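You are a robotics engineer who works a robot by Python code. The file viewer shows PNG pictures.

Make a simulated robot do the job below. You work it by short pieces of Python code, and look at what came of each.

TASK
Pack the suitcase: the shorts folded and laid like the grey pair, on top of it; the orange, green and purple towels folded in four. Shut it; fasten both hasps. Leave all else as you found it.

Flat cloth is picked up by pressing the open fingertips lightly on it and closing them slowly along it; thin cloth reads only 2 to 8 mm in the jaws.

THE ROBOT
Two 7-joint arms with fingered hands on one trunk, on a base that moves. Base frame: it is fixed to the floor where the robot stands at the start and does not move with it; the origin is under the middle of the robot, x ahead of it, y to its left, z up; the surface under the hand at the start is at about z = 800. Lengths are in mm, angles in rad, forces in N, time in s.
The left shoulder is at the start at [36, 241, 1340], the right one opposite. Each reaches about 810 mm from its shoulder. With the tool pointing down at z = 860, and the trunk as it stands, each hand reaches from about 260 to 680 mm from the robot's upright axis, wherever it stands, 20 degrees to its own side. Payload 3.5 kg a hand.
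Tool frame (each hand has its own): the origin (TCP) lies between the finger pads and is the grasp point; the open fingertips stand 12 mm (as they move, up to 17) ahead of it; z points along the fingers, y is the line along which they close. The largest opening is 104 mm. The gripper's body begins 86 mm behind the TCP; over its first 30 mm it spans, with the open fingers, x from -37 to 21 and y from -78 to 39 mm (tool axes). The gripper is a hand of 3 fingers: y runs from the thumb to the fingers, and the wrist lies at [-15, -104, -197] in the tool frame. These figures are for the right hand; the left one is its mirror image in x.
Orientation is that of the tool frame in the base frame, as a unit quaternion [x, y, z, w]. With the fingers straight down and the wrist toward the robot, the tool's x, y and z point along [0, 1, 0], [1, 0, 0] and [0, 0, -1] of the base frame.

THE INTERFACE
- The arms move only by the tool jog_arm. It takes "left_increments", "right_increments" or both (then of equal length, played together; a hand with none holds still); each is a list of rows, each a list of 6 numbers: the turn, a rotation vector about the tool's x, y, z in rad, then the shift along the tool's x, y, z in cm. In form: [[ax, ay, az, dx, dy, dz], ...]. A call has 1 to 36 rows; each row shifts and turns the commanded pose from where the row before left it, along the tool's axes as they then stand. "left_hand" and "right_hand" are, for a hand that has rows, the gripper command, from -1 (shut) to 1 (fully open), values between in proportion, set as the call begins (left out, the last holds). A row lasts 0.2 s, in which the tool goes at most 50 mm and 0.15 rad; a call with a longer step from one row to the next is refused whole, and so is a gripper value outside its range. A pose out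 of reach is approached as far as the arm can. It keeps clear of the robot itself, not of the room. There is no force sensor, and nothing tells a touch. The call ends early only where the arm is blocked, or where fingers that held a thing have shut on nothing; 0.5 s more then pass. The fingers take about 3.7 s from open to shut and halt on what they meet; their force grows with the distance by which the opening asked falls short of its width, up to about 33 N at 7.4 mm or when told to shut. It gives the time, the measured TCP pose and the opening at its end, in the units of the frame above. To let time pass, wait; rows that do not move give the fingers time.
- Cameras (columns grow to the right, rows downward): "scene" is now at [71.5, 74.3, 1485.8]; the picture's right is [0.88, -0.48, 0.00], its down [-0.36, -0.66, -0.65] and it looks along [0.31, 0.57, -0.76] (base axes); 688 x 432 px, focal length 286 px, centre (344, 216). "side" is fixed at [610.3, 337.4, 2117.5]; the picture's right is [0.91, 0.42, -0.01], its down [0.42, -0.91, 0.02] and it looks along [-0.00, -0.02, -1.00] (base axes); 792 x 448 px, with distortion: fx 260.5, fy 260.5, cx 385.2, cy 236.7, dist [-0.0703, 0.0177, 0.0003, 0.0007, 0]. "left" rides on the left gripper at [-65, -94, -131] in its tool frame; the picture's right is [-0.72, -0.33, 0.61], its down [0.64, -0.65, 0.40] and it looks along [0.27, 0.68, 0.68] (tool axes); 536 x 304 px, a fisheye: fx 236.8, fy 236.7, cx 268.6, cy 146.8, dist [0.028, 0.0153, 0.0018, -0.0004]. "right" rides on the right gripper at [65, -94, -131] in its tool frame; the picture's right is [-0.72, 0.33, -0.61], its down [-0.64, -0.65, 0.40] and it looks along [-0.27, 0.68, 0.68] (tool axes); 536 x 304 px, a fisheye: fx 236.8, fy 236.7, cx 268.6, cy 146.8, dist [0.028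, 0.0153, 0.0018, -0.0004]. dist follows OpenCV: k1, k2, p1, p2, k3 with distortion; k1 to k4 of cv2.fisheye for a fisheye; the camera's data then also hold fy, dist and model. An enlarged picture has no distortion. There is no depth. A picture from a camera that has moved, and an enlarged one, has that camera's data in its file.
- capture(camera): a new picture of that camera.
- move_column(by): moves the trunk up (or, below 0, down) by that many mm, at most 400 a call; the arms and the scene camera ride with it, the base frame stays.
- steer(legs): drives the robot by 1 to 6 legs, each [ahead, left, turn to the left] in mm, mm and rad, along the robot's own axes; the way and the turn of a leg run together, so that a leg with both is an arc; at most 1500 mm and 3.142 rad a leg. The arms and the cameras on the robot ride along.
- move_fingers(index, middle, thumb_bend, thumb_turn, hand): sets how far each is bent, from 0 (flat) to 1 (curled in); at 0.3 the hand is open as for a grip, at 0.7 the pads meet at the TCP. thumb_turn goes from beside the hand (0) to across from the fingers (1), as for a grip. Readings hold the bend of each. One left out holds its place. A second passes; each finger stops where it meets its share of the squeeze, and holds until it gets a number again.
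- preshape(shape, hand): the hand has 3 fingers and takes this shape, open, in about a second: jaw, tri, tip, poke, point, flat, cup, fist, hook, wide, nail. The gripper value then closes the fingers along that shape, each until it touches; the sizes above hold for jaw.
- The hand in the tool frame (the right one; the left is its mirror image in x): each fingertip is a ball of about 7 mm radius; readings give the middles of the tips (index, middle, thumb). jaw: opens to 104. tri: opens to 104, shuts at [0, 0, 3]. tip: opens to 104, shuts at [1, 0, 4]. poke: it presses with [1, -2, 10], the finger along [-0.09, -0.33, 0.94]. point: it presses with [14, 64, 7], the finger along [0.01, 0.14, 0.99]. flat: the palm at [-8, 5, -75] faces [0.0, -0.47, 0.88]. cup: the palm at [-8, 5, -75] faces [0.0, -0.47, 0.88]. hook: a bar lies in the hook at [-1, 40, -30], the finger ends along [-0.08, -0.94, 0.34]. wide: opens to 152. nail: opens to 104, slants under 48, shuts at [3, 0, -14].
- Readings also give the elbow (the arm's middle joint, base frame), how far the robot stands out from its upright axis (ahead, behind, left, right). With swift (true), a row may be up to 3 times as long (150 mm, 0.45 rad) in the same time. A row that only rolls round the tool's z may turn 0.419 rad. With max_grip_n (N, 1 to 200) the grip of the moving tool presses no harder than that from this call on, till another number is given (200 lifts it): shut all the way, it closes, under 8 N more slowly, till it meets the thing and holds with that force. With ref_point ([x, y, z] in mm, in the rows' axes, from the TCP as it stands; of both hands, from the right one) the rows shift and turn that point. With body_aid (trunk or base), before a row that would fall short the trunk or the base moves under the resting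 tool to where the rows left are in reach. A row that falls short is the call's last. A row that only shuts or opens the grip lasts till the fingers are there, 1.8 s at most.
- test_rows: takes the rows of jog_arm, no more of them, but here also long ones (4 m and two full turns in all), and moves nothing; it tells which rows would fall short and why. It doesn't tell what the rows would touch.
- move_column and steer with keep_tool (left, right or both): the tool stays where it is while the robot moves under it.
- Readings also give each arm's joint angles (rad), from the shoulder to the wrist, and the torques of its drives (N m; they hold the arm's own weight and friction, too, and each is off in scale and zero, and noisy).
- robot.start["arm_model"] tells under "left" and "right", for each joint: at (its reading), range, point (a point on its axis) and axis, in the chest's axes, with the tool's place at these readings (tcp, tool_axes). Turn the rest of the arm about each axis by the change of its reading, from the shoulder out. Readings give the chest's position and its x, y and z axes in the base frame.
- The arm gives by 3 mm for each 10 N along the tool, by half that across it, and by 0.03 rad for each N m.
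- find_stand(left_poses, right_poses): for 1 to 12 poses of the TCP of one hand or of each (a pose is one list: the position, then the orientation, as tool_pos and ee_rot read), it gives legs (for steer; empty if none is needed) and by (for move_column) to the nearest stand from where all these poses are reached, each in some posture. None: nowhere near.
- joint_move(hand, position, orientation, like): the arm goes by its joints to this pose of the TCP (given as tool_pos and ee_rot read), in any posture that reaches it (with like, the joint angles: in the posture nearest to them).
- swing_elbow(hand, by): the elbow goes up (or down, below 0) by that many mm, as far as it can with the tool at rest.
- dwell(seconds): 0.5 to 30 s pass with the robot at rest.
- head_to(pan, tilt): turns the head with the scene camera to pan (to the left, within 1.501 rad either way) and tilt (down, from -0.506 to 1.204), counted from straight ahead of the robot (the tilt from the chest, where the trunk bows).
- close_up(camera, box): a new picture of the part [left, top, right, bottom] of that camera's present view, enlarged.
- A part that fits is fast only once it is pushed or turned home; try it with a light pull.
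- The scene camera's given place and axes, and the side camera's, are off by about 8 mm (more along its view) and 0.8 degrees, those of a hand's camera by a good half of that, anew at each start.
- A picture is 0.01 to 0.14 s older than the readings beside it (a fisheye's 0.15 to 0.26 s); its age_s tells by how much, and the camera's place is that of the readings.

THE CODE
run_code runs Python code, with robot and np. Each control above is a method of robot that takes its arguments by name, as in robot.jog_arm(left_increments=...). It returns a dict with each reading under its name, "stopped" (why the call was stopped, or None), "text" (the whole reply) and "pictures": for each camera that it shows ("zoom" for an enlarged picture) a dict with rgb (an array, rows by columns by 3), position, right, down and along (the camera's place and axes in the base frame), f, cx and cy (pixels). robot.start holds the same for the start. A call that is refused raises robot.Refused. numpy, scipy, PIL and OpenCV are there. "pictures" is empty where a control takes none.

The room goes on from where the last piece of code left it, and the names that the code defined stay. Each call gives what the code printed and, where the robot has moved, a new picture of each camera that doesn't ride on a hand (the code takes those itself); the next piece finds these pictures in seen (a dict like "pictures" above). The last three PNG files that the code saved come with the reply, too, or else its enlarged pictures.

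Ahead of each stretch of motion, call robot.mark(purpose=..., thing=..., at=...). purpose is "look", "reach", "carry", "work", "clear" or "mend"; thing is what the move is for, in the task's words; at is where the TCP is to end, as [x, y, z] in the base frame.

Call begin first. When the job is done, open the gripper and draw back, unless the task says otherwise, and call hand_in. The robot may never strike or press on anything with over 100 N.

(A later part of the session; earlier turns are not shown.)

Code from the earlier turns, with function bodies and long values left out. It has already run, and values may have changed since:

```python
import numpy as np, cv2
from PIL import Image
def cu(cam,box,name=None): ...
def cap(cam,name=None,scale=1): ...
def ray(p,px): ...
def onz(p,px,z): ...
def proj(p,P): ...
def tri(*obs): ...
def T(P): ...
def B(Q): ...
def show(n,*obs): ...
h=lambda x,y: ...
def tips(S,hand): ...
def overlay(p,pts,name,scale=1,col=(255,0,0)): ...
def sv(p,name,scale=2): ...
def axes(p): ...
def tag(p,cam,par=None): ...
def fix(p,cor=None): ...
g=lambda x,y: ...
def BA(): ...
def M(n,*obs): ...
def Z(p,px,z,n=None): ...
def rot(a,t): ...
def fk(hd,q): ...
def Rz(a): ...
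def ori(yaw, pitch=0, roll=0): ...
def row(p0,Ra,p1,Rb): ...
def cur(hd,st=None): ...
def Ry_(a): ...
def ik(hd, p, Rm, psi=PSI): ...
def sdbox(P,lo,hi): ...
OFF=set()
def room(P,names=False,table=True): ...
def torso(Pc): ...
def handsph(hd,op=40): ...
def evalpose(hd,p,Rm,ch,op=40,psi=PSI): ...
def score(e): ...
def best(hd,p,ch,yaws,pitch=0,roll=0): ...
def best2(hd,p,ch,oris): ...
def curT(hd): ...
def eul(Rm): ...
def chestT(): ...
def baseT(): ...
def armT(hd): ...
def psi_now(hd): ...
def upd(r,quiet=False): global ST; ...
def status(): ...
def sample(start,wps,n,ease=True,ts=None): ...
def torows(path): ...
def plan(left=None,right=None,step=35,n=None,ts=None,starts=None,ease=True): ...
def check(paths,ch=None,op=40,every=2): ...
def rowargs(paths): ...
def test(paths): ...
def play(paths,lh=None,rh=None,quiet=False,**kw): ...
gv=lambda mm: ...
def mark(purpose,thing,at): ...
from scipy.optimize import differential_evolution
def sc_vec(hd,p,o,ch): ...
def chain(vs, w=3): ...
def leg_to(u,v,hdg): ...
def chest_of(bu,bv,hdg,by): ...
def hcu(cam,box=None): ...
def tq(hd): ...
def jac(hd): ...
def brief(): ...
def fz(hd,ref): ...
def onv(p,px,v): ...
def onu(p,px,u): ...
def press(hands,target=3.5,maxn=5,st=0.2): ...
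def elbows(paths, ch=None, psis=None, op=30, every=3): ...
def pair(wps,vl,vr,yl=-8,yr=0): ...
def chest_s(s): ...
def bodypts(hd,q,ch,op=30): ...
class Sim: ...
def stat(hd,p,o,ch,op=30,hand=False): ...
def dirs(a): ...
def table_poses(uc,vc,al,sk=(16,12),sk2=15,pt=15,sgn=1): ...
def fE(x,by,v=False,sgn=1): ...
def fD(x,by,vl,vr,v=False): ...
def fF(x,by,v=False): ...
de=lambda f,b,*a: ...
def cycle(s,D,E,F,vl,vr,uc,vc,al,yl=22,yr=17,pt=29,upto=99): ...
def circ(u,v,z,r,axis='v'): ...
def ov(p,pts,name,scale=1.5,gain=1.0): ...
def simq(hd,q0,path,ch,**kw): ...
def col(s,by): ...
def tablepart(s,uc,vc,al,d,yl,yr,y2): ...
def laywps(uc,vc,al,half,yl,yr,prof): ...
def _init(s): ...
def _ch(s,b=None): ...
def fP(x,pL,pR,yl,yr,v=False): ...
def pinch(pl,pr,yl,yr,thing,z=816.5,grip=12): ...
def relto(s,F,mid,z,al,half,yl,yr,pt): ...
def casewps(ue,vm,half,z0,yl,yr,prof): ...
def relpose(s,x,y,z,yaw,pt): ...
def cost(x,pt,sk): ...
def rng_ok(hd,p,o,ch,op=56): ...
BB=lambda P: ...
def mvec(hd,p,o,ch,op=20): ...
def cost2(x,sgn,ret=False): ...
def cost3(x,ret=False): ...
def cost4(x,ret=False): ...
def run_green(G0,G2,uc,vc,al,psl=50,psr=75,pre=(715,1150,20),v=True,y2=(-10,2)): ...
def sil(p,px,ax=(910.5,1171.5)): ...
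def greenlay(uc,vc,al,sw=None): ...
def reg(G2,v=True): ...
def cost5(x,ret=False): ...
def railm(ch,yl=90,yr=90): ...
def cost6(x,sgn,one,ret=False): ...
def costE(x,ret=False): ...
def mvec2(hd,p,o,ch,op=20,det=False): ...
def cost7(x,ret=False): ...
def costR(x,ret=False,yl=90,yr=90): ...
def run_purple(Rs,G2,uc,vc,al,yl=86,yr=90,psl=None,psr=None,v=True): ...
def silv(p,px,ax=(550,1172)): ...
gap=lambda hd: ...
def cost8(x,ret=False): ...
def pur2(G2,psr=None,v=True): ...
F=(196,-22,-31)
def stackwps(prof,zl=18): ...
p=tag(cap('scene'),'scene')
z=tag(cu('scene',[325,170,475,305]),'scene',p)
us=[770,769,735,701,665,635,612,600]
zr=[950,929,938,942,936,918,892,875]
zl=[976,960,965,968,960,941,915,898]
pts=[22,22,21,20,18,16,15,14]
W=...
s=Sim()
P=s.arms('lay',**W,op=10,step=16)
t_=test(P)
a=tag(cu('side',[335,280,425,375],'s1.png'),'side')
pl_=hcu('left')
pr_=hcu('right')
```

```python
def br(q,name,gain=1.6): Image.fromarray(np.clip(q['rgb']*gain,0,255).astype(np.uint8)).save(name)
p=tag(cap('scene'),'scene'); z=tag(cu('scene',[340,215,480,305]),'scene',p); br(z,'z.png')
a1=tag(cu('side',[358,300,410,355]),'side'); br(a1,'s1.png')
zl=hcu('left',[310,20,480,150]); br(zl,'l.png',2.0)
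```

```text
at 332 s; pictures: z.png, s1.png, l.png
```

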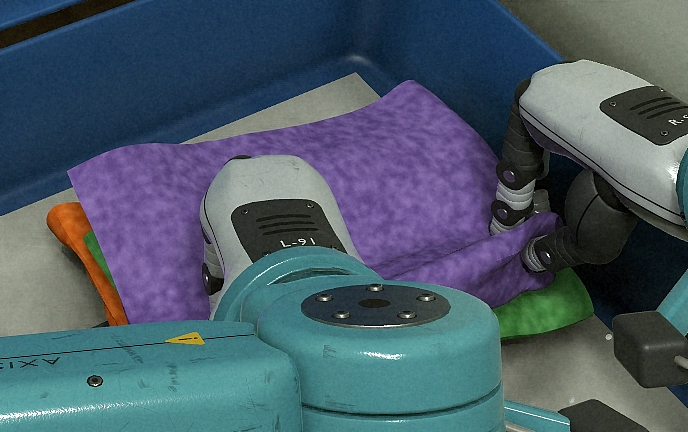

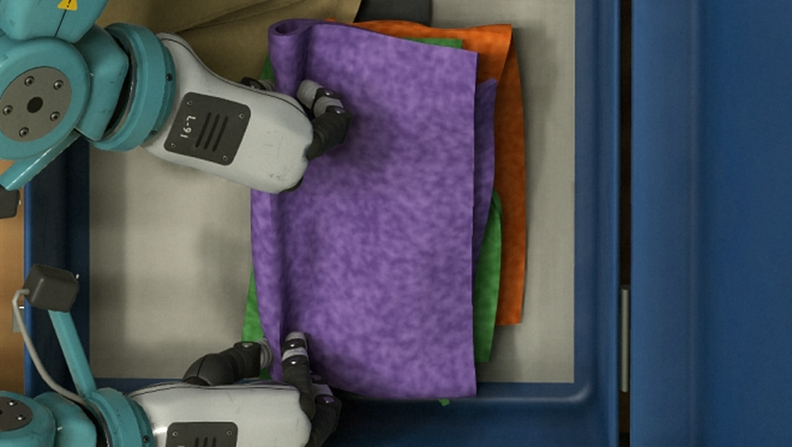

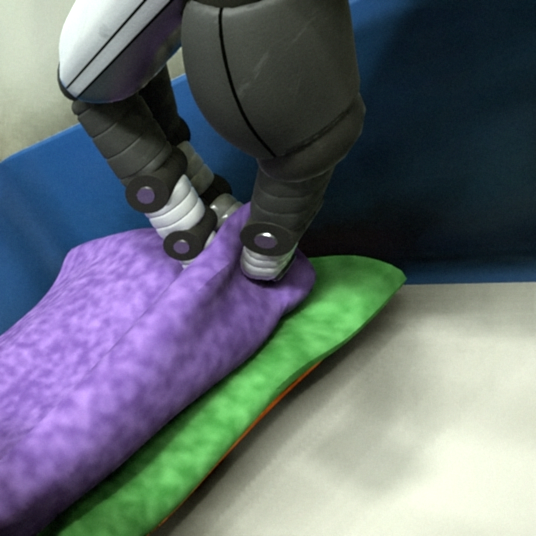

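```python
mark('clear','purple towel',(600,-290,1010))
play(plan(left=[((598,-338,900),(-21,13)),((583,-333,911),(-21,11))],right=[((597,-499,877),(-9,13)),((580,-496,888),(-9,12))],n=7,ease=False),lh=gv(30),rh=gv(30),quiet=True)
brief()
play(plan(left=[((579,-326,945),(-22,11)),((610,-235,1030),(-28,16))],right=[((576,-491,922),(-11,12)),((585,-465,1020),(-18,17))]))
p=tag(cap('scene'),'scene')
a1=tag(cu('side',[358,295,410,355]),'side'); br(a1,'s1.png')
pl_=hcu('left'); pr_=hcu('right')
for q,nm in ((pl_,'l.png'),(pr_,'r.png')):
    im=cv2.resize(q['rgb'],None,fx=2,fy=2,interpolation=cv2.INTER_CUBIC); Image.fromarray(np.clip(im*1.6,0,255).astype(np.uint8)).save(nm)
```

```text
left [ 583.  -331.4  910.1] [-21.4  11.    0.2] op 26.6 [[-6.4, 20.2, 3.8], [11.2, 20.6, 3.0], [-0.7, -14.2, 2.3]] [9.25, -5.59, 4.46, 3.69, -0.6, -0.03, 0.01]
right [ 579.  -497.3  888.1] [-9.1 11.8 -0.3] op 22.6 [[5.8, 20.7, 4.8], [-11.4, 17.2, 2.5], [1.5, -12.9, 2.1]] [11.69, 3.69, 4.94, 5.15, -0.02, 0.76, 0.11]
t 335.8 base [193.6 -21.6 -30.6] chest [ 222.2  -37.4 1259.6] pitch 0.089
  left [ 610.2 -234.7 1030.2] [-28.   15.9  -0.3] op 28.6 elb [ 631.7   82.6 1141.5] psi 84.0 q [1.24, 0.34, -1.41, 2.11, 0.28, -1.84, 1.51]
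  right [ 584.4 -465.3 1020.1] [-18.   17.    0.5] op 30.2 elb [ 187.9 -449.8 1037.8] psi 36.0 q [0.63, 0.49, -0.44, 1.97, 0.4, -1.3, 0.4]
  err left [0.2 0.3 0.2]
  err right [-0.6 -0.3  0.1]
at 336 s; pictures: scene, side, s1.png, l.png, r.png
```

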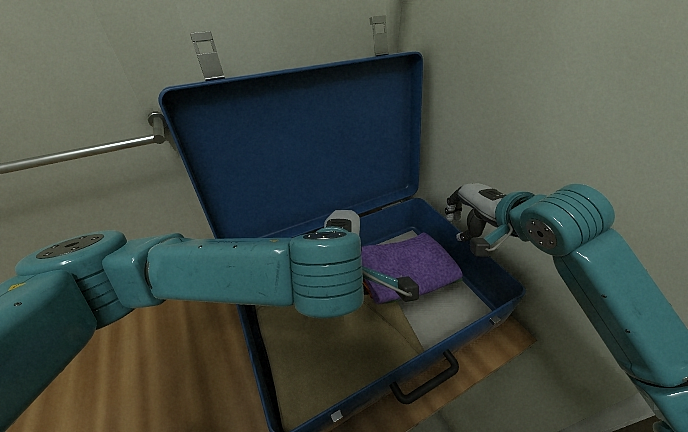

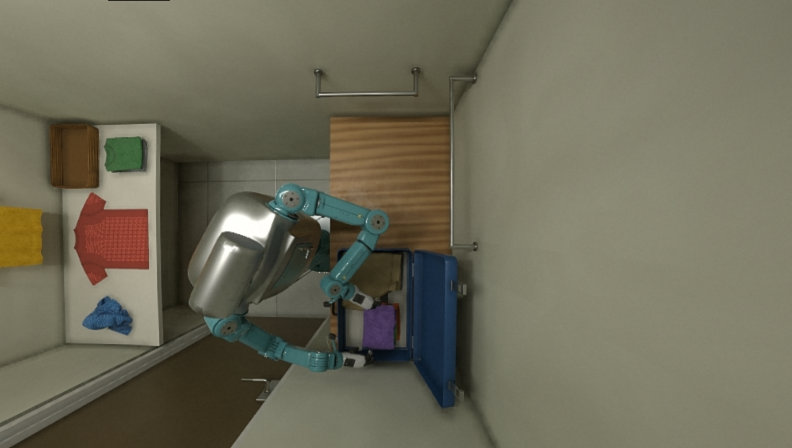

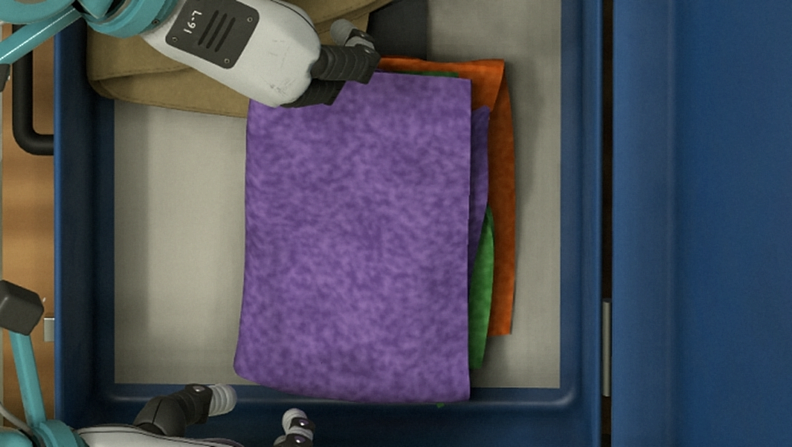

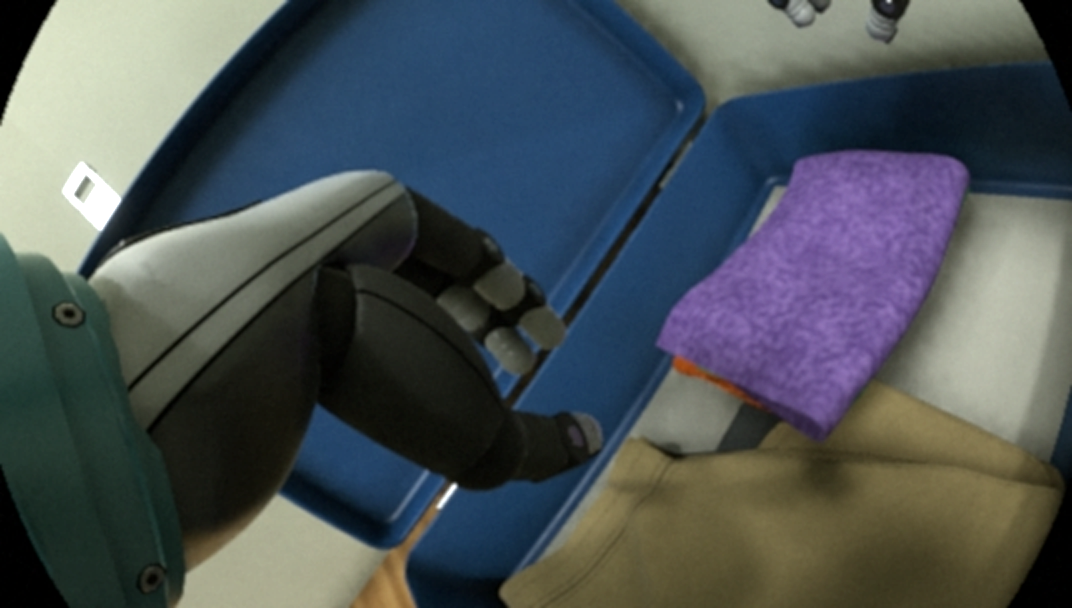

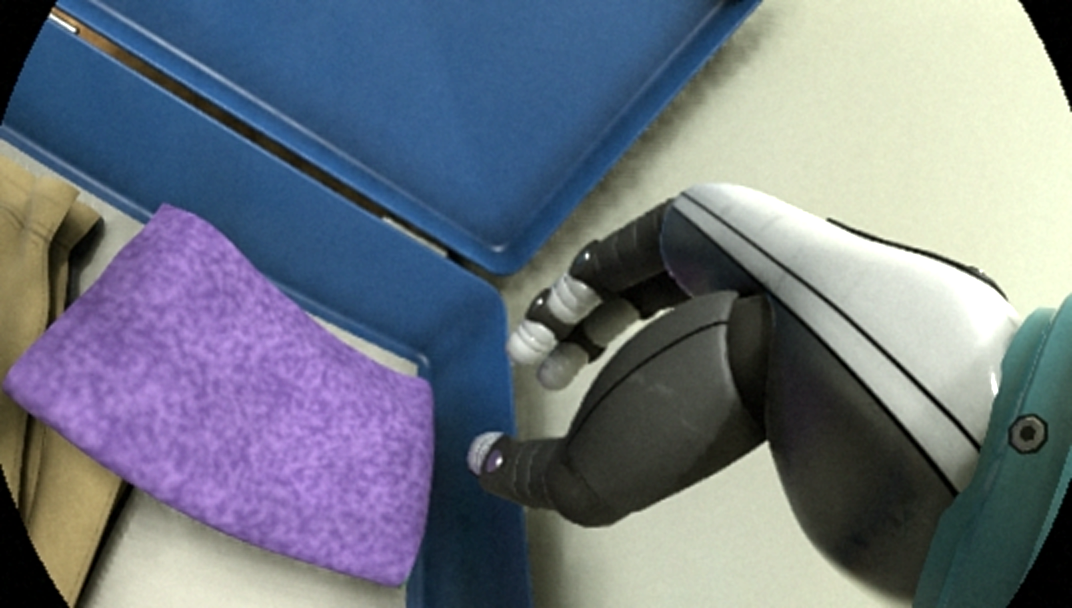

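```python
M('p back-left',(a1,(470,80)),(pl_,h(658,344)),(pr_,h(164,204)))
M('p back-right',(a1,(469,399)),(pl_,h(797,160)),(pr_,h(428,381)))
M('p front-right',(a1,(234,372)),(pl_,h(966,168)),(pr_,h(400,584)))
M('p front-left',(pl_,h(820,440)),(pr_,h(4,386)))
print(Z(a1,(440,405),838),Z(a1,(482,368),828),Z(a1,(511,334),808),Z(a1,(488,107),880))
z1=tag(cu('scene',[170,15,260,100],'z.png'),'scene',p); z2=tag(cu('scene',[345,0,435,85],'z2.png'),'scene',p)
z3=tag(cu('scene',[300,290,540,432],'z3.png'),'scene',p)
```

```text
p back-left [ 707.8 -300.4  901.6] [0.5, 0.9, 0.9]
p back-right [ 709.5 -521.4  864.3] [3.0, 1.5, 2.5]
p front-right [ 553.1 -503.1  871.3] [1.8, 1.8, 2.6]
p front-left [ 571.8 -285.4  894.5] [0.7, 0.7]
[ 689.4 -541.   838. ] [ 718.1 -519.8  828. ] [ 738.5 -504.6  808. ] [ 720.4 -324.3  880. ]
at 336 s; pictures: z.png, z2.png, z3.png
```

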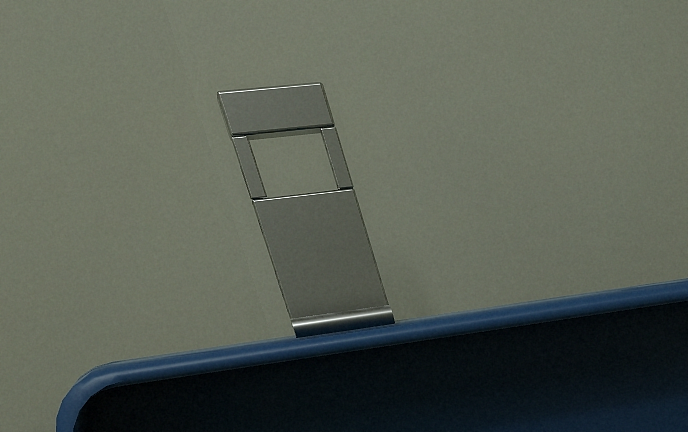

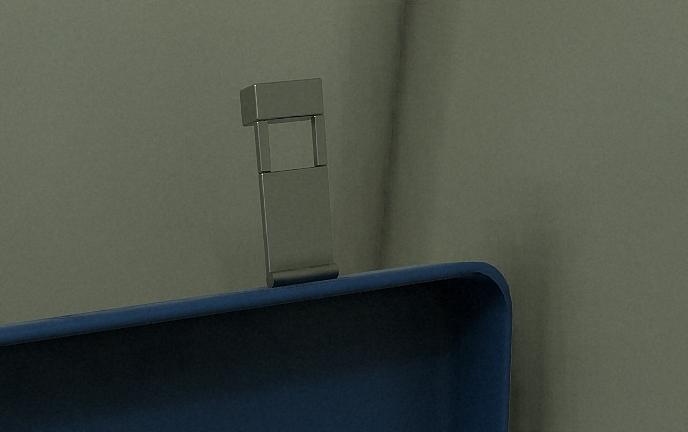

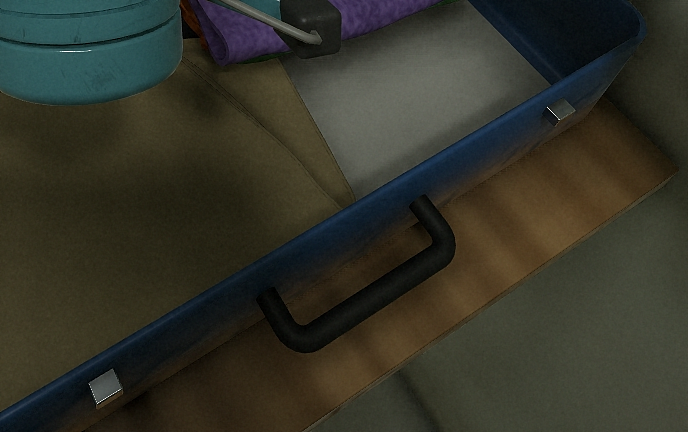

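```python
aL=tag(cu('side',[430,265,480,310]),'side'); br(aL,'s1.png',1.8)
aR=tag(cu('side',[430,370,480,415]),'side'); br(aR,'s2.png',1.8)
aA=tag(cu('side',[320,240,480,410]),'side'); br(aA,'s3.png',1.4)
```

```text
at 336 s; pictures: s1.png, s2.png, s3.png
```

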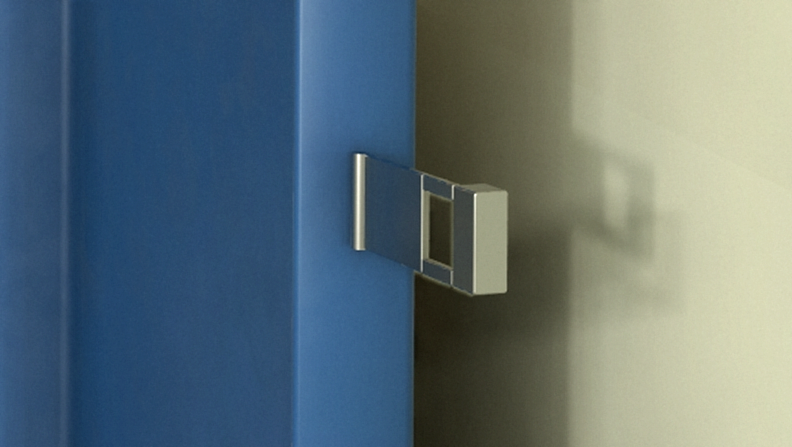

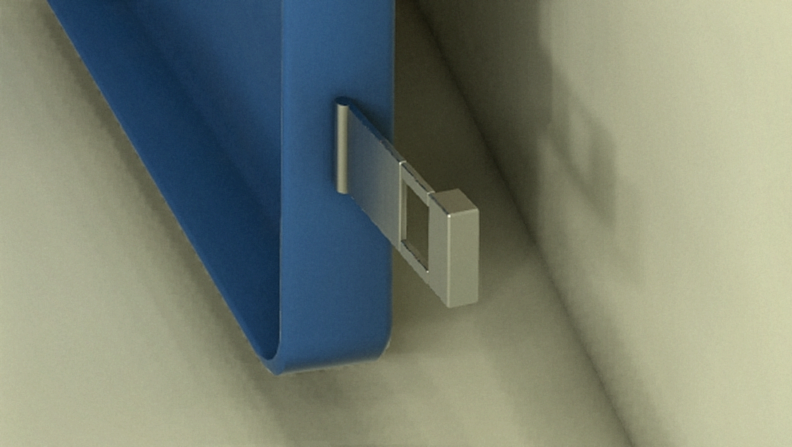

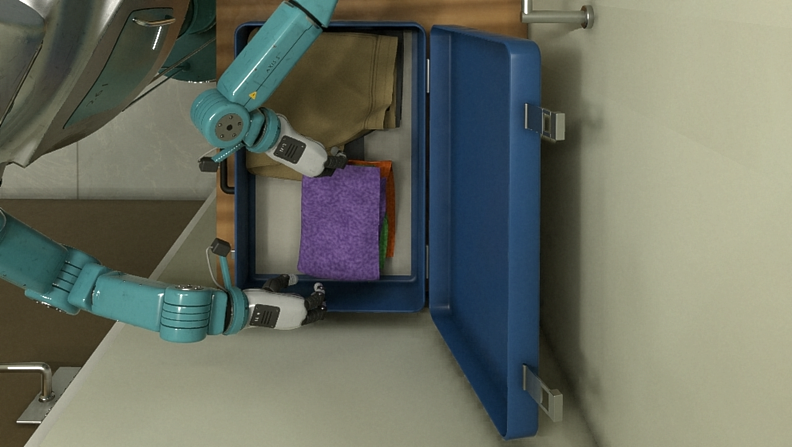

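```python
M('L tip left',(aL,(475,192)),(z1,(218,93))); M('L tip right',(aL,(474,294)),(z1,(322,84)))
M('L win-in left',(aL,(421,174)),(z1,(252,201))); M('L win-out left',(aL,(453,185)),(z1,(232,135)))
M('L hinge left',(aL,(359,153)),(z1,(295,329))); M('L hinge right',(aL,(359,250)),(z1,(393,316)))
M('R tip left',(aR,(448,214)),(z2,(255,84))); M('R tip right',(aR,(448,307)),(z2,(321,79)))
M('R hinge left',(aR,(343,101)),(z2,(269,281))); M('R hinge right',(aR,(343,191)),(z2,(338,273)))
for n,px,zz in (('rim',(296,350),1256),('outer',(415,350),1247),('blk outer',(508,240),1330)): Z(aL,px,zz,n)
for n,px,zz in (('rim',(280,250),1256),('outer',(392,250),1247)): Z(aR,px,zz,n)
aK=tag(cu('side',[325,255,365,345]),'side'); br(aK,'s1.png',1.6)
for n,px in (('L knob a',(89,382)),('L knob b',(112,369)),('L knob c',(122,388)),('L knob d',(98,402)),('R a',(547,109)),('R b',(565,99)),('R c',(575,109)),('R d',(558,120))):
    print(n,onu(z3,px,443 if n[-1] in 'ab' else 431).round(),Z(z3,px,898).round())
```

```text
L tip left [ 912.1 -112.8 1324.7] [1.7, 1.7]
L tip right [ 912.1 -144.2 1324.5] [1.4, 1.4]
L win-in left [ 902.8 -112.6 1296.4] [1.4, 1.4]
L win-out left [ 908.3 -112.8 1313.9] [1.7, 1.7]
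L hinge left [ 891.4 -112.7 1260.5] [1.4, 1.4]
L hinge right [ 891.7 -144.9 1260. ] [0.9, 0.9]
R tip left [ 912.2 -452.7 1323.5] [0.7, 0.7]
R tip right [ 912.7 -484.2 1323.1] [0.3, 0.3]
R hinge left [ 892.3 -452.2 1258.9] [0.0, 0.0]
R hinge right [ 892.8 -486.3 1257.8] [0.3, 0.3]
rim [ 871.8 -179.  1256. ]
outer [ 914.  -181.1 1247. ]
blk outer [ 920.8 -124.7 1330. ]
rim [ 870.6 -509.3 1256. ]
outer [ 913.5 -514.5 1247. ]
L knob a [ 443. -122.  899.] [ 443. -122.  898.]
L knob b [ 443. -135.  898.] [ 443. -135.  898.]
L knob c [ 431. -135.  907.] [ 433. -136.  898.]
L knob d [ 431. -122.  908.] [ 433. -122.  898.]
R a [ 443. -460.  894.] [ 442. -457.  898.]
R b [ 443. -478.  892.] [ 442. -473.  898.]
R c [ 431. -464.  910.] [ 434. -474.  898.]
R d [ 431. -450.  909.] [ 433. -457.  898.]
at 336 s; pictures: s1.png
```

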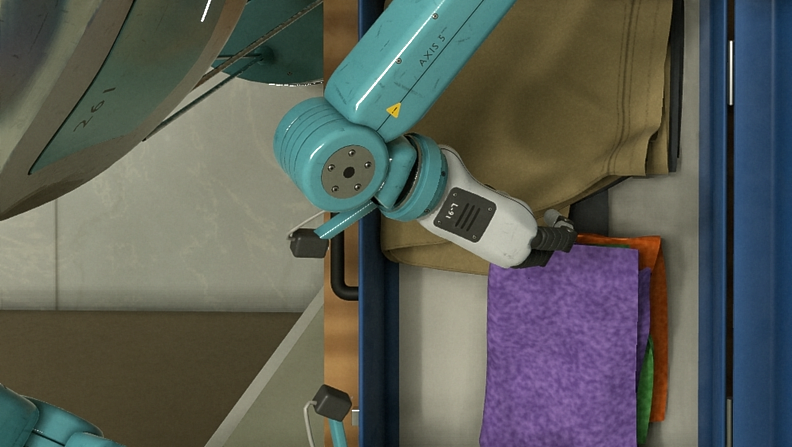

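```python
HG=np.array([795.,915.])
def lidpt(th,s_,t_):
    th=np.radians(th); return HG+s_*np.array([-np.cos(th),np.sin(th)])+t_*np.array([np.sin(th),np.cos(th)])
print(lidpt(102.6,349.5,0),lidpt(102.6,349.5,44),lidpt(102.6,357,21))
def lidpose(th,pt,v_,yaw=0,dep=20,dy=0):
    C=lidpt(th,350,22); Rm=ori(yaw,pt); return np.array([C[0],v_,C[1]])+Rm@[0,dy,dep],(yaw,pt)
for k in ('lid1','lid2','lid3'): OFF.add(k)
def cost9(x,by=None,ret=False):
    ch=chest_of(x[0],x[1],x[2],x[3] if by is None else by); v_=x[4]; p0,p1=x[5],x[6]
    ws=[lidpose(102.6,p0,v_,dep=-25),lidpose(102.6,p0,v_),lidpose(60,p0+(p1-p0)*.35,v_),lidpose(25,p0+(p1-p0)*.75,v_),lidpose(6,p1,v_),lidpose(6,p1,v_,dep=-25),
        ((380,-468,960),(-18,52)),((425,-468,876),(-18,60)),((380,-128,960),(18,52)),((425,-128,876),(18,60))]
    ms=[mvec2('right',p,o,ch,60,det=ret==2) for p,o in ws]
    if ret: return np.array(ms).round()
    return -min(np.min(ms,axis=0)[1:9].max(),50)+0.01*np.hypot(x[0]-194,x[1]+22)+0.02*(x[3]+80)
bd=[(-60,200),(-80,250),(-45,15),(-80,150),(-340,-200),(10,28),(52,66)]
x=differential_evolution(cost9,bd,maxiter=40,popsize=8,seed=1,polish=False).x; print(x.round(),cost9(x)); print(cost9(x,ret=True))
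x2=differential_evolution(cost9,bd,args=(-80,),maxiter=40,popsize=8,seed=1,polish=False).x; print(x2.round(),cost9(x2,-80)); print(cost9(x2,-80,ret=True))
```

```text
[ 871.2 1256.1] [ 914.2 1246.5] [ 893.4 1258.8]
[ 198.   91.  -17.   36. -222.   26.   55.] -40.757348949657576
[[ 53.  67.  77.  85.  91.  97. 102. 106. 107. 107. 107. 106. 102.  67.
   34.]
 [ 53.  55.  55.  55.  55.  55.  55.  55.  55.  55.  55.  55.  55.  55.
   34.]
 [ 46.  72.  94.  94.  94.  94.  94.  94.  94.  91.  92.  74.  28.  -7.
  -35.]
 [ 38.  67.  73.  73.  73.  73.  73.  73.  73.  73.  73.  73.  23. -21.
  -52.]
 [ 34.  60.  29. -46. -18.  33.  69.  76.  76.  76.  76.  76.  76.  44.
    4.]
 [ 19.  50.  63.  -5. -29.   8.  54.  63.  63.  63.  63.  63.  63.  53.
    7.]
 [ 66.  79.  85.  57.   0. -50.  12.   3. -26. -10.   4.  12.  16.  16.
   14.]
 [ 83.  45.   7. -32. -40.  -0.  26.  14.   4.  -5. -11. -14. -16. -16.
  -13.]
 [ 21.  44.  44.  44.  29. -34. -26.  23.  44.  44.  44.  44.  44.  44.
   18.]
 [ 43.  60.  44.   4. -38. -30. -19.   4.  24.  40.  53.  63.  69.  69.
   31.]]
[ 195.  113.  -15.  -76. -316.   28.   64.] -40.305440213366964
[[  79.   79.   79.   79.   79.   79.   79.   79.   79.   79.   79.   79.
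    69.   33.   -3.]
 [  42.   42.   42.   42.   42.   42.   42.   42.   42.   42.   42.   42.
    42.   40.  -11.]
 [ 109.  109.  109.   99.   75.   57.   51.   66.   87.   22.  -42.  -78.
  -102. -110.  -93.]
 [  42.   42.   42.   42.   42.   42.   42.   42.   17.  -36. -133. -287.
   -27.    7.  -11.]
 [  47.   66.   86.   41.  -23.  -21.    2.  -16.   14.   35.   49.   59.
    55.    4.  -59.]
 [  30.   54.   73.   60.    7.  -55.    4.   -7.  -13.   14.   20.   17.
    34.  -24. -104.]
 [  69.   81.   85.   85.   63.  -18.   -2.   24.  -18.  -12.  -34.  -66.
  -115. -211. -392.]
 [  77.   90.   46.   -6.  -50.    4.   15.  -13.  -23.   -8.    2.    7.
     9.    8.    4.]
 [  -7.   17.   42.   34.   26.   21.  -18.  -22.   19.   28.   42.   42.
    42.   42.  -19.]
 [  22.   50.   50.   43.   -7.  -50.  -21.   19.   50.   50.   50.   50.
    50.   50.    6.]]
at 336 s; pictures: none, as the robot has not moved
```

```python
np.set_printoptions(linewidth=200)
def cost10(x):
    m=cost9(x,ret=True); mm=np.min(m,axis=0)
    return -min(max(mm[i:i+4].min() for i in range(1,7)),50)+0.01*np.hypot(x[0]-194,x[1]+22)+0.02*(x[3]+80)
x=differential_evolution(cost10,bd,maxiter=45,popsize=8,seed=2,polish=False).x; print(x.round(),cost10(x)); print(cost9(x,ret=True))
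for x in ([70,20,0,0,-297,20,58],[60,-20,-10,0,-297,22,58],[90,40,-15,40,-280,22,58]): print(x); print(cost9(x,ret=True))
```

```text
[  83.  -29.   10.   57. -202.   25.   54.] -4.138248641496965
[[ 91.  91.  91.  91.  91.  91.  91.  91.  91.  91.  91.  91.  79.  42.   7.]
 [ 19.  19.  19.  19.  19.  19.  19.  19.  19.  19.  19.  19.  19.  19.  15.]
 [ 48.  73.  98. 101.  93.  81.  73.  57.  48.  46.  52.  64.  27.  -9. -37.]
 [ 44.  56.  56.  56.  45.  22.   9.   8.  25.  48.  56.  32.  11.  -7. -32.]
 [ 36.  36.  36.  36.  36.  36.  36.  36.  36.  36.  36.  19.  -2. -21. -36.]
 [ 20.  20.  20.  20.  20.  20.  20.  20.  20.  20.  17.  -9. -32. -53. -69.]
 [-15.  10. -24. -18. -16.  22.  49.  53.  38.  22.  10.   1.  -4.  -6.  -4.]
 [-14. -56. -14. -21. -18.  -3.   8.  17.  23.  27.  27.  25.  21.  14.   4.]
 [  1.   8.   8.   8.   8.   8.   8.   8.   8.   8.   8.   8.   0. -23. -44.]
 [-54. -11.  29.  49.  65.  76.  79.  80.  80.  79.  74.  55.  37.  21. -12.]]
[70, 20, 0, 0, -297, 20, 58]
[[-109. -109. -109. -109. -109. -109. -109. -109. -109. -109. -109. -109. -109. -109. -109.]
 [-109. -109. -109. -109. -109. -109. -109. -109. -109. -109. -109. -109. -109. -109. -109.]
 [  89.  111.  118.   83.   53.   35.   40.   39.   32.   32.   38.   17.  -26.  -58.  -84.]
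 [  51.   72.   72.   72.   72.   55.   22.    3.    9.   16.   12.   15.  -19.  -61.  -87.]
 [  40.   32.  -46.   12.   65.   96.   64.   36.   18.    6.    3.    9.   21.   38.   -6.]
 [  23.   54.  -32.  -10.   55.   94.   83.   47.   16.    2.    2.    8.   19.   31.  -11.]
 [  29.   51.   53.  -54.  -28.   32.   63.   63.   55.   36.   22.   13.    7.    6.    8.]
 [  28.  -21.  -39.   -7.  -22.   -0.   17.   29.   37.   39.   28.   22.   19.   21.   17.]
 [  -8.   -8.   -8.   -8.   -8.   -8.   -8.   -8.   -8.   -8.   -8.   -8.   -8.   -8.  -29.]
 [  29.  -23.  -35.   12.   43.   68.   79.   79.   79.   79.   79.   79.   65.   29.   -4.]]
[60, -20, -10, 0, -297, 22, 58]
[[-109. -109. -109. -109. -109. -109. -109. -109. -109. -109. -109. -109. -109. -109. -109.]
 [-109. -109. -109. -109. -109. -109. -109. -109. -109. -109. -109. -109. -109. -109. -109.]
 [  48.   69.   90.   87.   57.   35.   32.   39.   29.   24.   27.   35.   50.   27.   -5.]
 [  47.   72.   96.   98.   60.   24.   -6.  -28.  -25.   -5.   -7.   -1.   11.   -7.  -36.]
 [  46.   -8.   16.   91.  101.   68.   36.   10.   -6.  -16.  -19.  -11.    5.   20.  -13.]
 [  44.   22.   10.  100.  100.   85.   49.   13.  -17.  -31.  -29.  -16.    1.   11.  -22.]
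 [  44.   65.  -44.   47.   85.   75.   63.   44.   22.    3.   -9.  -18.  -22.  -19.  -12.]
 [   6.  -49.  -19.   -5.   20.   40.   54.   41.   21.    7.   -2.   -6.   -6.   -2.    6.]
 [   2.  -33.    2.    2.    2.    2.    2.    2.    2.    2.    2.    2.    2.   -4.  -29.]
 [   7.  -29.  -24.   29.   42.   49.   56.   60.   60.   60.   60.   60.   46.   14.  -16.]]
[90, 40, -15, 40, -280, 22, 58]
[[-109. -109. -109. -109. -109. -109. -109. -109. -109. -109. -109. -109. -109. -109. -109.]
 [-109. -109. -109. -109. -109. -109. -109. -109. -109. -109. -109. -109. -109. -109. -109.]
 [  48.   69.   89.  108.  106.   89.   84.   89.   78.   74.   75.   82.   61.   24.   -8.]
 [  50.   73.   97.  119.  133.   99.   68.   45.   40.   51.   51.   52.   39.   -0.  -32.]
 [  49.   48.  -28.  -23.   20.   56.   80.   88.   69.   57.   53.   55.   64.   38.    1.]
 [  46.   67.   -2.  -19.   19.   63.   90.   92.   64.   46.   42.   45.   54.   32.   -6.]
 [  61.   78.   47.  -41.   -5.    4.   38.   58.   68.   56.   43.   35.   31.   30.   26.]
 [  32.   -9.  -51.  -18.    1.  -13.  -25.  -21.  -14.  -10.   -8.   -8.  -10.  -14.  -20.]
 [  15.   15.   15.  -50.   15.   15.   15.   15.   15.   15.   15.   15.   15.   10.  -20.]
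 [  40.   27.  -18.  -46.  -21.    2.   22.   39.   51.   59.   64.   66.   65.   33.   -0.]]
at 336 s; pictures: none, as the robot has not moved
```

```python
S1=(130,-5,0); VL=-290
def lidsim(S1,back=160,v=True):
    for k in ('lid1','lid2','lid3'): OFF.discard(k)
    s=Sim(); s.v=v; s.base('drive',S1,30)
    top=lidpose(102.6,12,VL,dep=-36); grip=lidpose(102.6,12,VL,dep=18)
    s.arms('reach',left=[((570,200,1030),(-5,18))],right=[((740,-250,1200),(4,22)),((835,VL+5,1296),(0,18)),top],op=60)
    s.arms('cage',right=[grip],op=60,ign=('lid3',))
    for k in ('lid1','lid2','lid3'): OFF.add(k)
    s.base('back',(S1[0]-back,S1[1],S1[2]),60)
    ths=[68,56,44,32,20,12,5]; pts=[19,27,35,43,51,56,60]
    s.arms('lower',right=[lidpose(t_,p_,VL) for t_,p_ in zip(ths,pts)],op=60)
    s.arms('out',right=[lidpose(5,60,VL,dep=-30)],op=60)
    s.arms('hasp R',right=[((365,-400,1010),(-8,52)),((385,-468,965),(-15,50)),((385,-468,915),(-15,55)),((425,-468,876),(-15,60))],op=0)
    s.arms('hasp L',right=[((360,-440,900),(-10,55)),((345,-300,985),(0,52)),((385,-128,965),(15,50)),((385,-128,915),(15,55)),((425,-128,876),(15,60))],op=0)
    return s
s=lidsim(S1)
```

```text
drive:
   left  arm 161 lid2[3]@0 | hand 110 cL[8]@11 | self 97 | jm 0.16 j6 | end [ 597.   23. 1030.] [ 3. 16. -0.] psi 84
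   right arm 25 doorh[3]@0 | hand 71 lid1[5]@14 | self 111 | jm 0.54 j4 | end [ 692. -187. 1020.] [13. 17.  1.] psi 36 | arms apart 86
   !! right short 26.641349489657248
reach:
   left  arm 32 prail[3]@13 | hand 119 cL[8]@0 | self 88 | jm 0.02 j4 | end [ 570.  200. 1030.] [-5. 18.  0.] psi 84
   right arm 99 cF[3]@0 | hand 28 lid3[5]@11 | self 94 | jm 0.38 j4 | end [ 860. -288. 1294.] [ 0. 15.  0.] psi 24 | arms apart 86
   !! right short 49.89810630159961
cage:
   left  arm 44 prail[3]@0 | hand 253 cL[8]@0 | self 112 | jm 0.02 j4 | end [ 570.  200. 1030.] [-5. 18.  0.] psi 84
   right arm 172 lid3[6]@1 | hand 81 wallB[5]@1 | self 90 | jm 0.26 j4 | end [ 871. -289. 1277.] [ 0. 14.  0.] psi 24 | arms apart 345
back:
   left  arm 44 prail[3]@0 | hand 253 cL[8]@0 | self 112 | jm 0.02 j4 | end [ 410.  200. 1030.] [-5. 18.  0.] psi 84
   right arm 220 wallR[3]@0 | hand 81 wallB[5]@0 | self 90 | jm 0.26 j4 | end [ 711. -289. 1277.] [ 0. 14.  0.] psi 24 | arms apart 345
lower:
   left  arm 80 wallL[3]@0 | hand 257 cL[5]@0 | self 112 | jm 0.02 j4 | end [ 410.  200. 1030.] [-5. 18.  0.] psi 84
   right arm 65 doorh[3]@8 | hand 7 cF[8]@16 | self 68 | jm 0.26 j4 | end [ 466. -290.  957.] [-0. 60.  0.] psi 32 | arms apart 332
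out:
   left  arm 80 wallL[3]@0 | hand 257 cL[5]@0 | self 112 | jm 0.02 j4 | end [ 410.  200. 1030.] [-5. 18.  0.] psi 84
   right arm 131 wallR[3]@2 | hand 6 cF[8]@0 | self 109 | jm 0.36 j4 | end [ 422. -290.  982.] [-0. 60.  0.] psi 36 | arms apart 345
hasp R:
   left  arm 80 wallL[3]@0 | hand 256 cL[5]@0 | self 112 | jm 0.02 j4 | end [ 410.  200. 1030.] [-5. 18.  0.] psi 84
   right arm 52 doorh[5]@8 | hand 12 cF[5]@14 | self 116 | jm 0.17 j4 | end [ 425. -468.  876.] [-15.  60.   0.] psi 52 | arms apart 345
hasp L:
   left  arm 80 wallL[3]@0 | hand 256 cL[5]@0 | self 112 | jm 0.02 j4 | end [ 410.  200. 1030.] [-5. 18.  0.] psi 84
   right arm 67 wallR[3]@11 | hand 10 cF[5]@25 | self 38 | jm 0.10 j4 | end [ 425. -128.  876.] [15. 60.  0.] psi 48 | arms apart 254
at 336 s; pictures: none, as the robot has not moved
```

```python
S1=(190,-10,0); BACK=205
def lidsim(S1,back=160,v=True,drive=True):
    for k in ('lid1','lid2','lid3'): OFF.discard(k)
    s=Sim(); s.v=v
    if drive: s.base('drive',S1,30)
    top=lidpose(102.6,13,VL,dep=-36); grip=lidpose(102.6,13,VL,dep=18)
    P1=s.arms('reach',left=[((690,160,1010),(-2,18))],right=[((770,-250,1190),(4,22)),((835,VL+5,1296),(0,18)),top],op=60)
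    s.arms('cage',right=[grip],op=60,ign=('lid3',))
    for k in ('lid1','lid2','lid3'): OFF.add(k)
    s.base('back',(S1[0]-back,S1[1],S1[2]),60)
    ths=[62,52,42,31,20,12,5]; pts=[20,28,36,44,51,56,60]
    s.arms('lower',right=[lidpose(t_,p_,VL) for t_,p_ in zip(ths,pts)],op=60)
    s.arms('out',right=[lidpose(5,60,VL,dep=-30)],op=60)
    return s,P1
s,P1=lidsim(S1,BACK)
```

```text
drive:
   left  arm 161 lid2[3]@0 | hand 106 lid1[5]@11 | self 97 | jm 0.16 j6 | end [ 657.   18. 1030.] [ 3. 16. -0.] psi 84
   right arm 25 doorh[3]@0 | hand 13 lid1[5]@14 | self 111 | jm 0.54 j4 | end [ 752. -192. 1020.] [13. 17.  1.] psi 36 | arms apart 86
reach:
   left  arm 35 prail[3]@17 | hand 109 lid1[5]@0 | self 97 | jm 0.17 j6 | end [ 690.  160. 1010.] [-2. 18.  0.] psi 84
   right arm 69 cF[3]@0 | hand 5 lid1[5]@0 | self 106 | jm 0.29 j6 | end [ 885. -290. 1287.] [ 0. 13.  0.] psi 24 | arms apart 86
cage:
   left  arm 35 prail[3]@0 | hand 195 lid1[5]@0 | self 145 | jm 0.28 j4 | end [ 690.  160. 1010.] [-2. 18.  0.] psi 84
   right arm 123 lid3[6]@2 | hand 54 wallB[5]@2 | self 106 | jm 0.48 j6 | end [ 897. -290. 1234.] [ 0. 13.  0.] psi 28 | arms apart 345
back:
   left  arm 35 prail[3]@0 | hand 200 brail[4]@0 | self 145 | jm 0.28 j4 | end [ 485.  160. 1010.] [-2. 18.  0.] psi 84
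   right arm 168 doorh[3]@14 | hand 54 wallB[5]@0 | self 109 | jm 0.57 j6 | end [ 692. -290. 1234.] [ 0. 13.  0.] psi 28 | arms apart 345
lower:
   left  arm 130 wallL[3]@0 | hand 206 cL[8]@0 | self 145 | jm 0.28 j4 | end [ 485.  160. 1010.] [-2. 18.  0.] psi 84
   right arm 47 doorh[3]@7 | hand 7 cF[8]@14 | self 67 | jm 0.20 j4 | end [ 466. -290.  957.] [-0. 60.  0.] psi 32 | arms apart 277
out:
   left  arm 130 wallL[3]@0 | hand 206 cL[8]@0 | self 145 | jm 0.28 j4 | end [ 485.  160. 1010.] [-2. 18.  0.] psi 84
   right arm 124 doorh[3]@0 | hand 6 cF[8]@0 | self 110 | jm 0.32 j4 | end [ 422. -290.  982.] [-0. 60.  0.] psi 36 | arms apart 319
at 336 s; pictures: none, as the robot has not moved
```

```python
mark('reach','suitcase lid',lidpose(102.6,13,VL,dep=18)[0])
upd(robot.steer(legs=[leg_to(*S1)]))
for k in ('lid1','lid2','lid3'): OFF.discard(k)
s=Sim(); top=lidpose(102.6,13,VL,dep=-36)
P1=s.arms('reach',left=[((685,135,1010),(-2,18))],right=[((762,-250,1190),(4,22)),((830,VL+5,1296),(0,18)),top],op=60)
t_=test(P1); print(t_)
assert s.worst>20 and 'every row' in t_
play(P1,rh=gv(62),max_grip_n=12); brief()
pr_=hcu('right')
def lidpts(th,vs=(-200,-250,-290,-330,-380)): return [[lidpt(th,349.5,t_)[0],v_,lidpt(th,349.5,t_)[1]] for t_ in (0,44) for v_ in vs]
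ov(pr_,BB(lidpts(102.6)),'r.png',2,1.5)
aA=tag(cu('side',[320,240,480,370]),'side'); br(aA,'s3.png',1.4)
```

```text
t 337.7 base [191.   -8.1  -0.2] chest [ 223.9   -9.8 1259.6] pitch 0.089
  left [ 658.1   18.4 1029.8] [ 2.8 15.9 -0.2] op 28.6 elb [ 514.6  301.9 1141.4] psi 84.0 q [1.24, 0.33, -1.41, 2.11, 0.28, -1.85, 1.51]
  right [ 754.  -192.5 1019.5] [12.8 16.9  0.4] op 30.2 elb [ 405.3 -381.6 1037.7] psi 36.0 q [0.63, 0.49, -0.44, 1.97, 0.4, -1.3, 0.4]
reach:
   left  arm 54 prail[3]@17 | hand 108 lid1[5]@0 | self 97 | jm 0.16 j6 | end [ 685.  135. 1010.] [-2. 18.  0.] psi 84
   right arm 68 cF[3]@0 | hand 3 lid1[5]@0 | self 108 | jm 0.26 j6 | end [ 885. -290. 1287.] [ 0. 13.  0.] psi 28 | arms apart 85
every row is in reach
t 341.6 base [191.   -7.9  -0.2] chest [ 223.4   -9.4 1260. ] pitch 0.088
  left [ 684.5  135.6 1010.1] [-1.8 17.9 -0. ] op 28.6 elb [ 451.7  425.5 1154.9] psi 84.0 q [1.18, 0.79, -1.38, 2.24, 0.26, -1.45, 1.39]
  right [ 884.2 -289.6 1288.4] [ 0.  12.9 -0.1] op 60.5 elb [ 533.6 -335.1 1268.9] psi 24.000000000000004 q [1.61, 0.32, -0.43, 1.0, 0.5, -1.53, 0.16]
  err left [-0.5  0.6  0.1]
  err right [-0.5  0.4  1.6]
left [ 684.5  135.6 1010.1] [-1.8 17.9 -0. ] op 28.6 [[-6.3, 21.4, 3.8], [11.2, 22.0, 4.2], [0.6, -23.6, 3.3]] [8.24, 0.85, 4.79, 2.84, -0.67, 0.1, 0.04]
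right [ 884.2 -289.6 1288.4] [ 0.  12.9 -0.1] op 60.5 [[6.5, 37.9, 4.0], [-10.9, 38.2, 3.6], [0.4, -39.0, 3.3]] [16.5, 1.71, 3.98, 4.9, -0.06, 0.85, 0.1]
at 342 s; pictures: scene, side, r.png, s3.png
```

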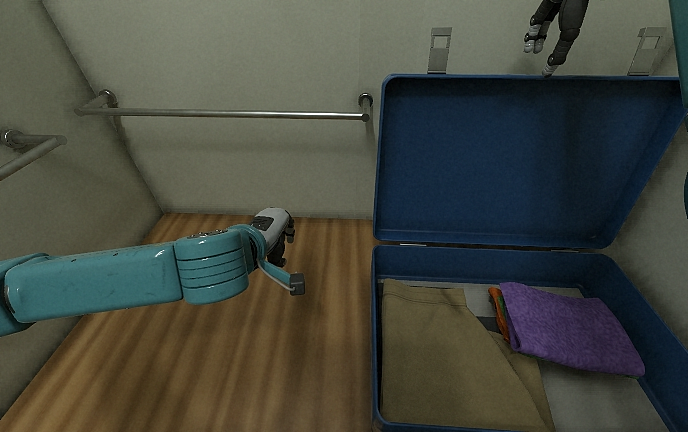

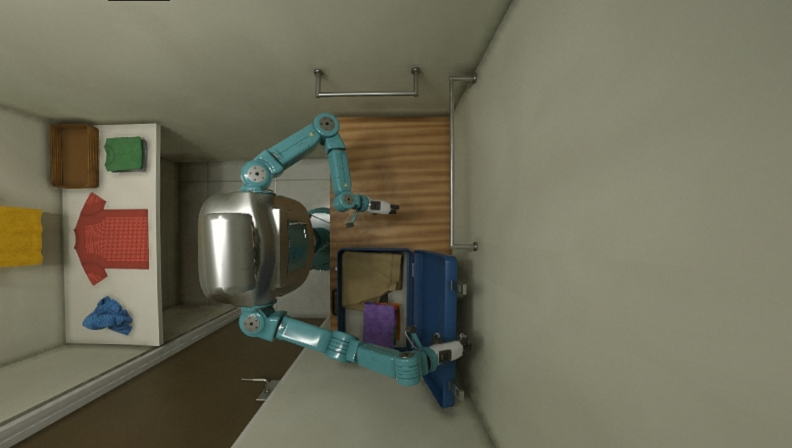

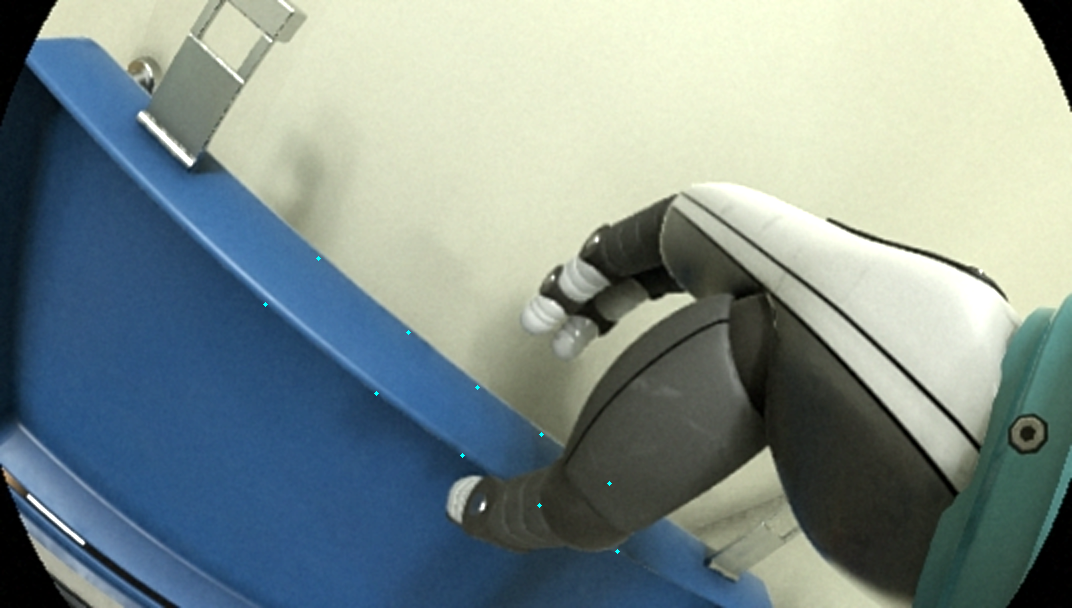

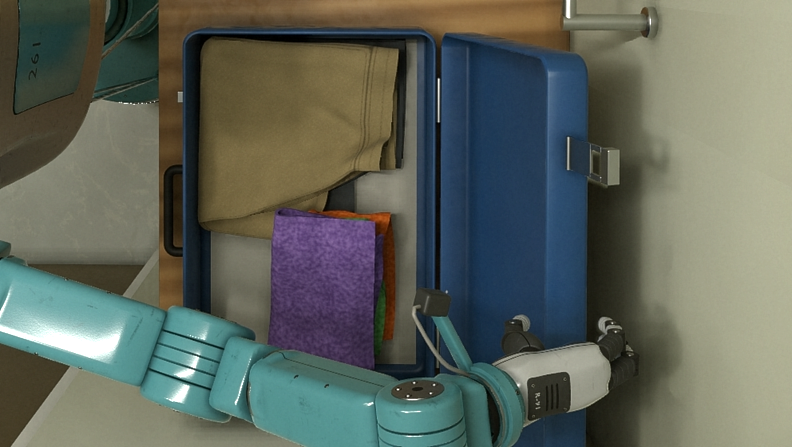

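```python
z=tag(cu('scene',[370,240,670,432]),'scene',tag(cap('scene'),'scene')); br(z,'z.png',1.4)
grip=lidpose(102.6,13,VL,dep=19,dy=-3)
play(plan(right=[grip],n=4),rh=gv(56)); brief()
pr_=hcu('right'); ov(pr_,BB(lidpts(102.6)),'r.png',2,1.5)
aA=tag(cu('side',[420,310,490,380]),'side'); br(aA,'s3.png',1.4)
```

```text
t 342.8 base [191.   -7.9  -0.2] chest [ 223.6   -9.4 1260. ] pitch 0.088
  left [ 684.5  135.1 1010.2] [-1.8 17.9 -0. ] op 28.6 elb [ 451.9  425.4 1155.1] psi 84.0 q [1.18, 0.79, -1.38, 2.24, 0.26, -1.45, 1.39]
  right [ 893.9 -290.5 1231.6] [-0.1 13.  -0.1] op 55.7 elb [ 530.4 -341.7 1227.8] psi 24.000000000000004 q [1.46, 0.35, -0.42, 1.08, 0.49, -1.46, 0.18]
  err right [-0.3 -0.5 -1. ]
left [ 684.5  135.1 1010.2] [-1.8 17.9 -0. ] op 28.6 [[-6.3, 21.4, 3.8], [11.2, 22.0, 4.2], [0.6, -23.6, 3.3]] [8.24, 1.46, 4.8, 2.83, -0.73, 0.15, 0.03]
right [ 893.9 -290.5 1231.6] [-0.1 13.  -0.1] op 55.7 [[6.2, 35.4, 5.3], [-10.9, 35.0, 3.6], [0.3, -36.4, 3.0]] [16.97, 2.21, 3.71, 5.06, -0.23, 0.89, 0.18]
at 343 s; pictures: scene, side, z.png, r.png, s3.png
```

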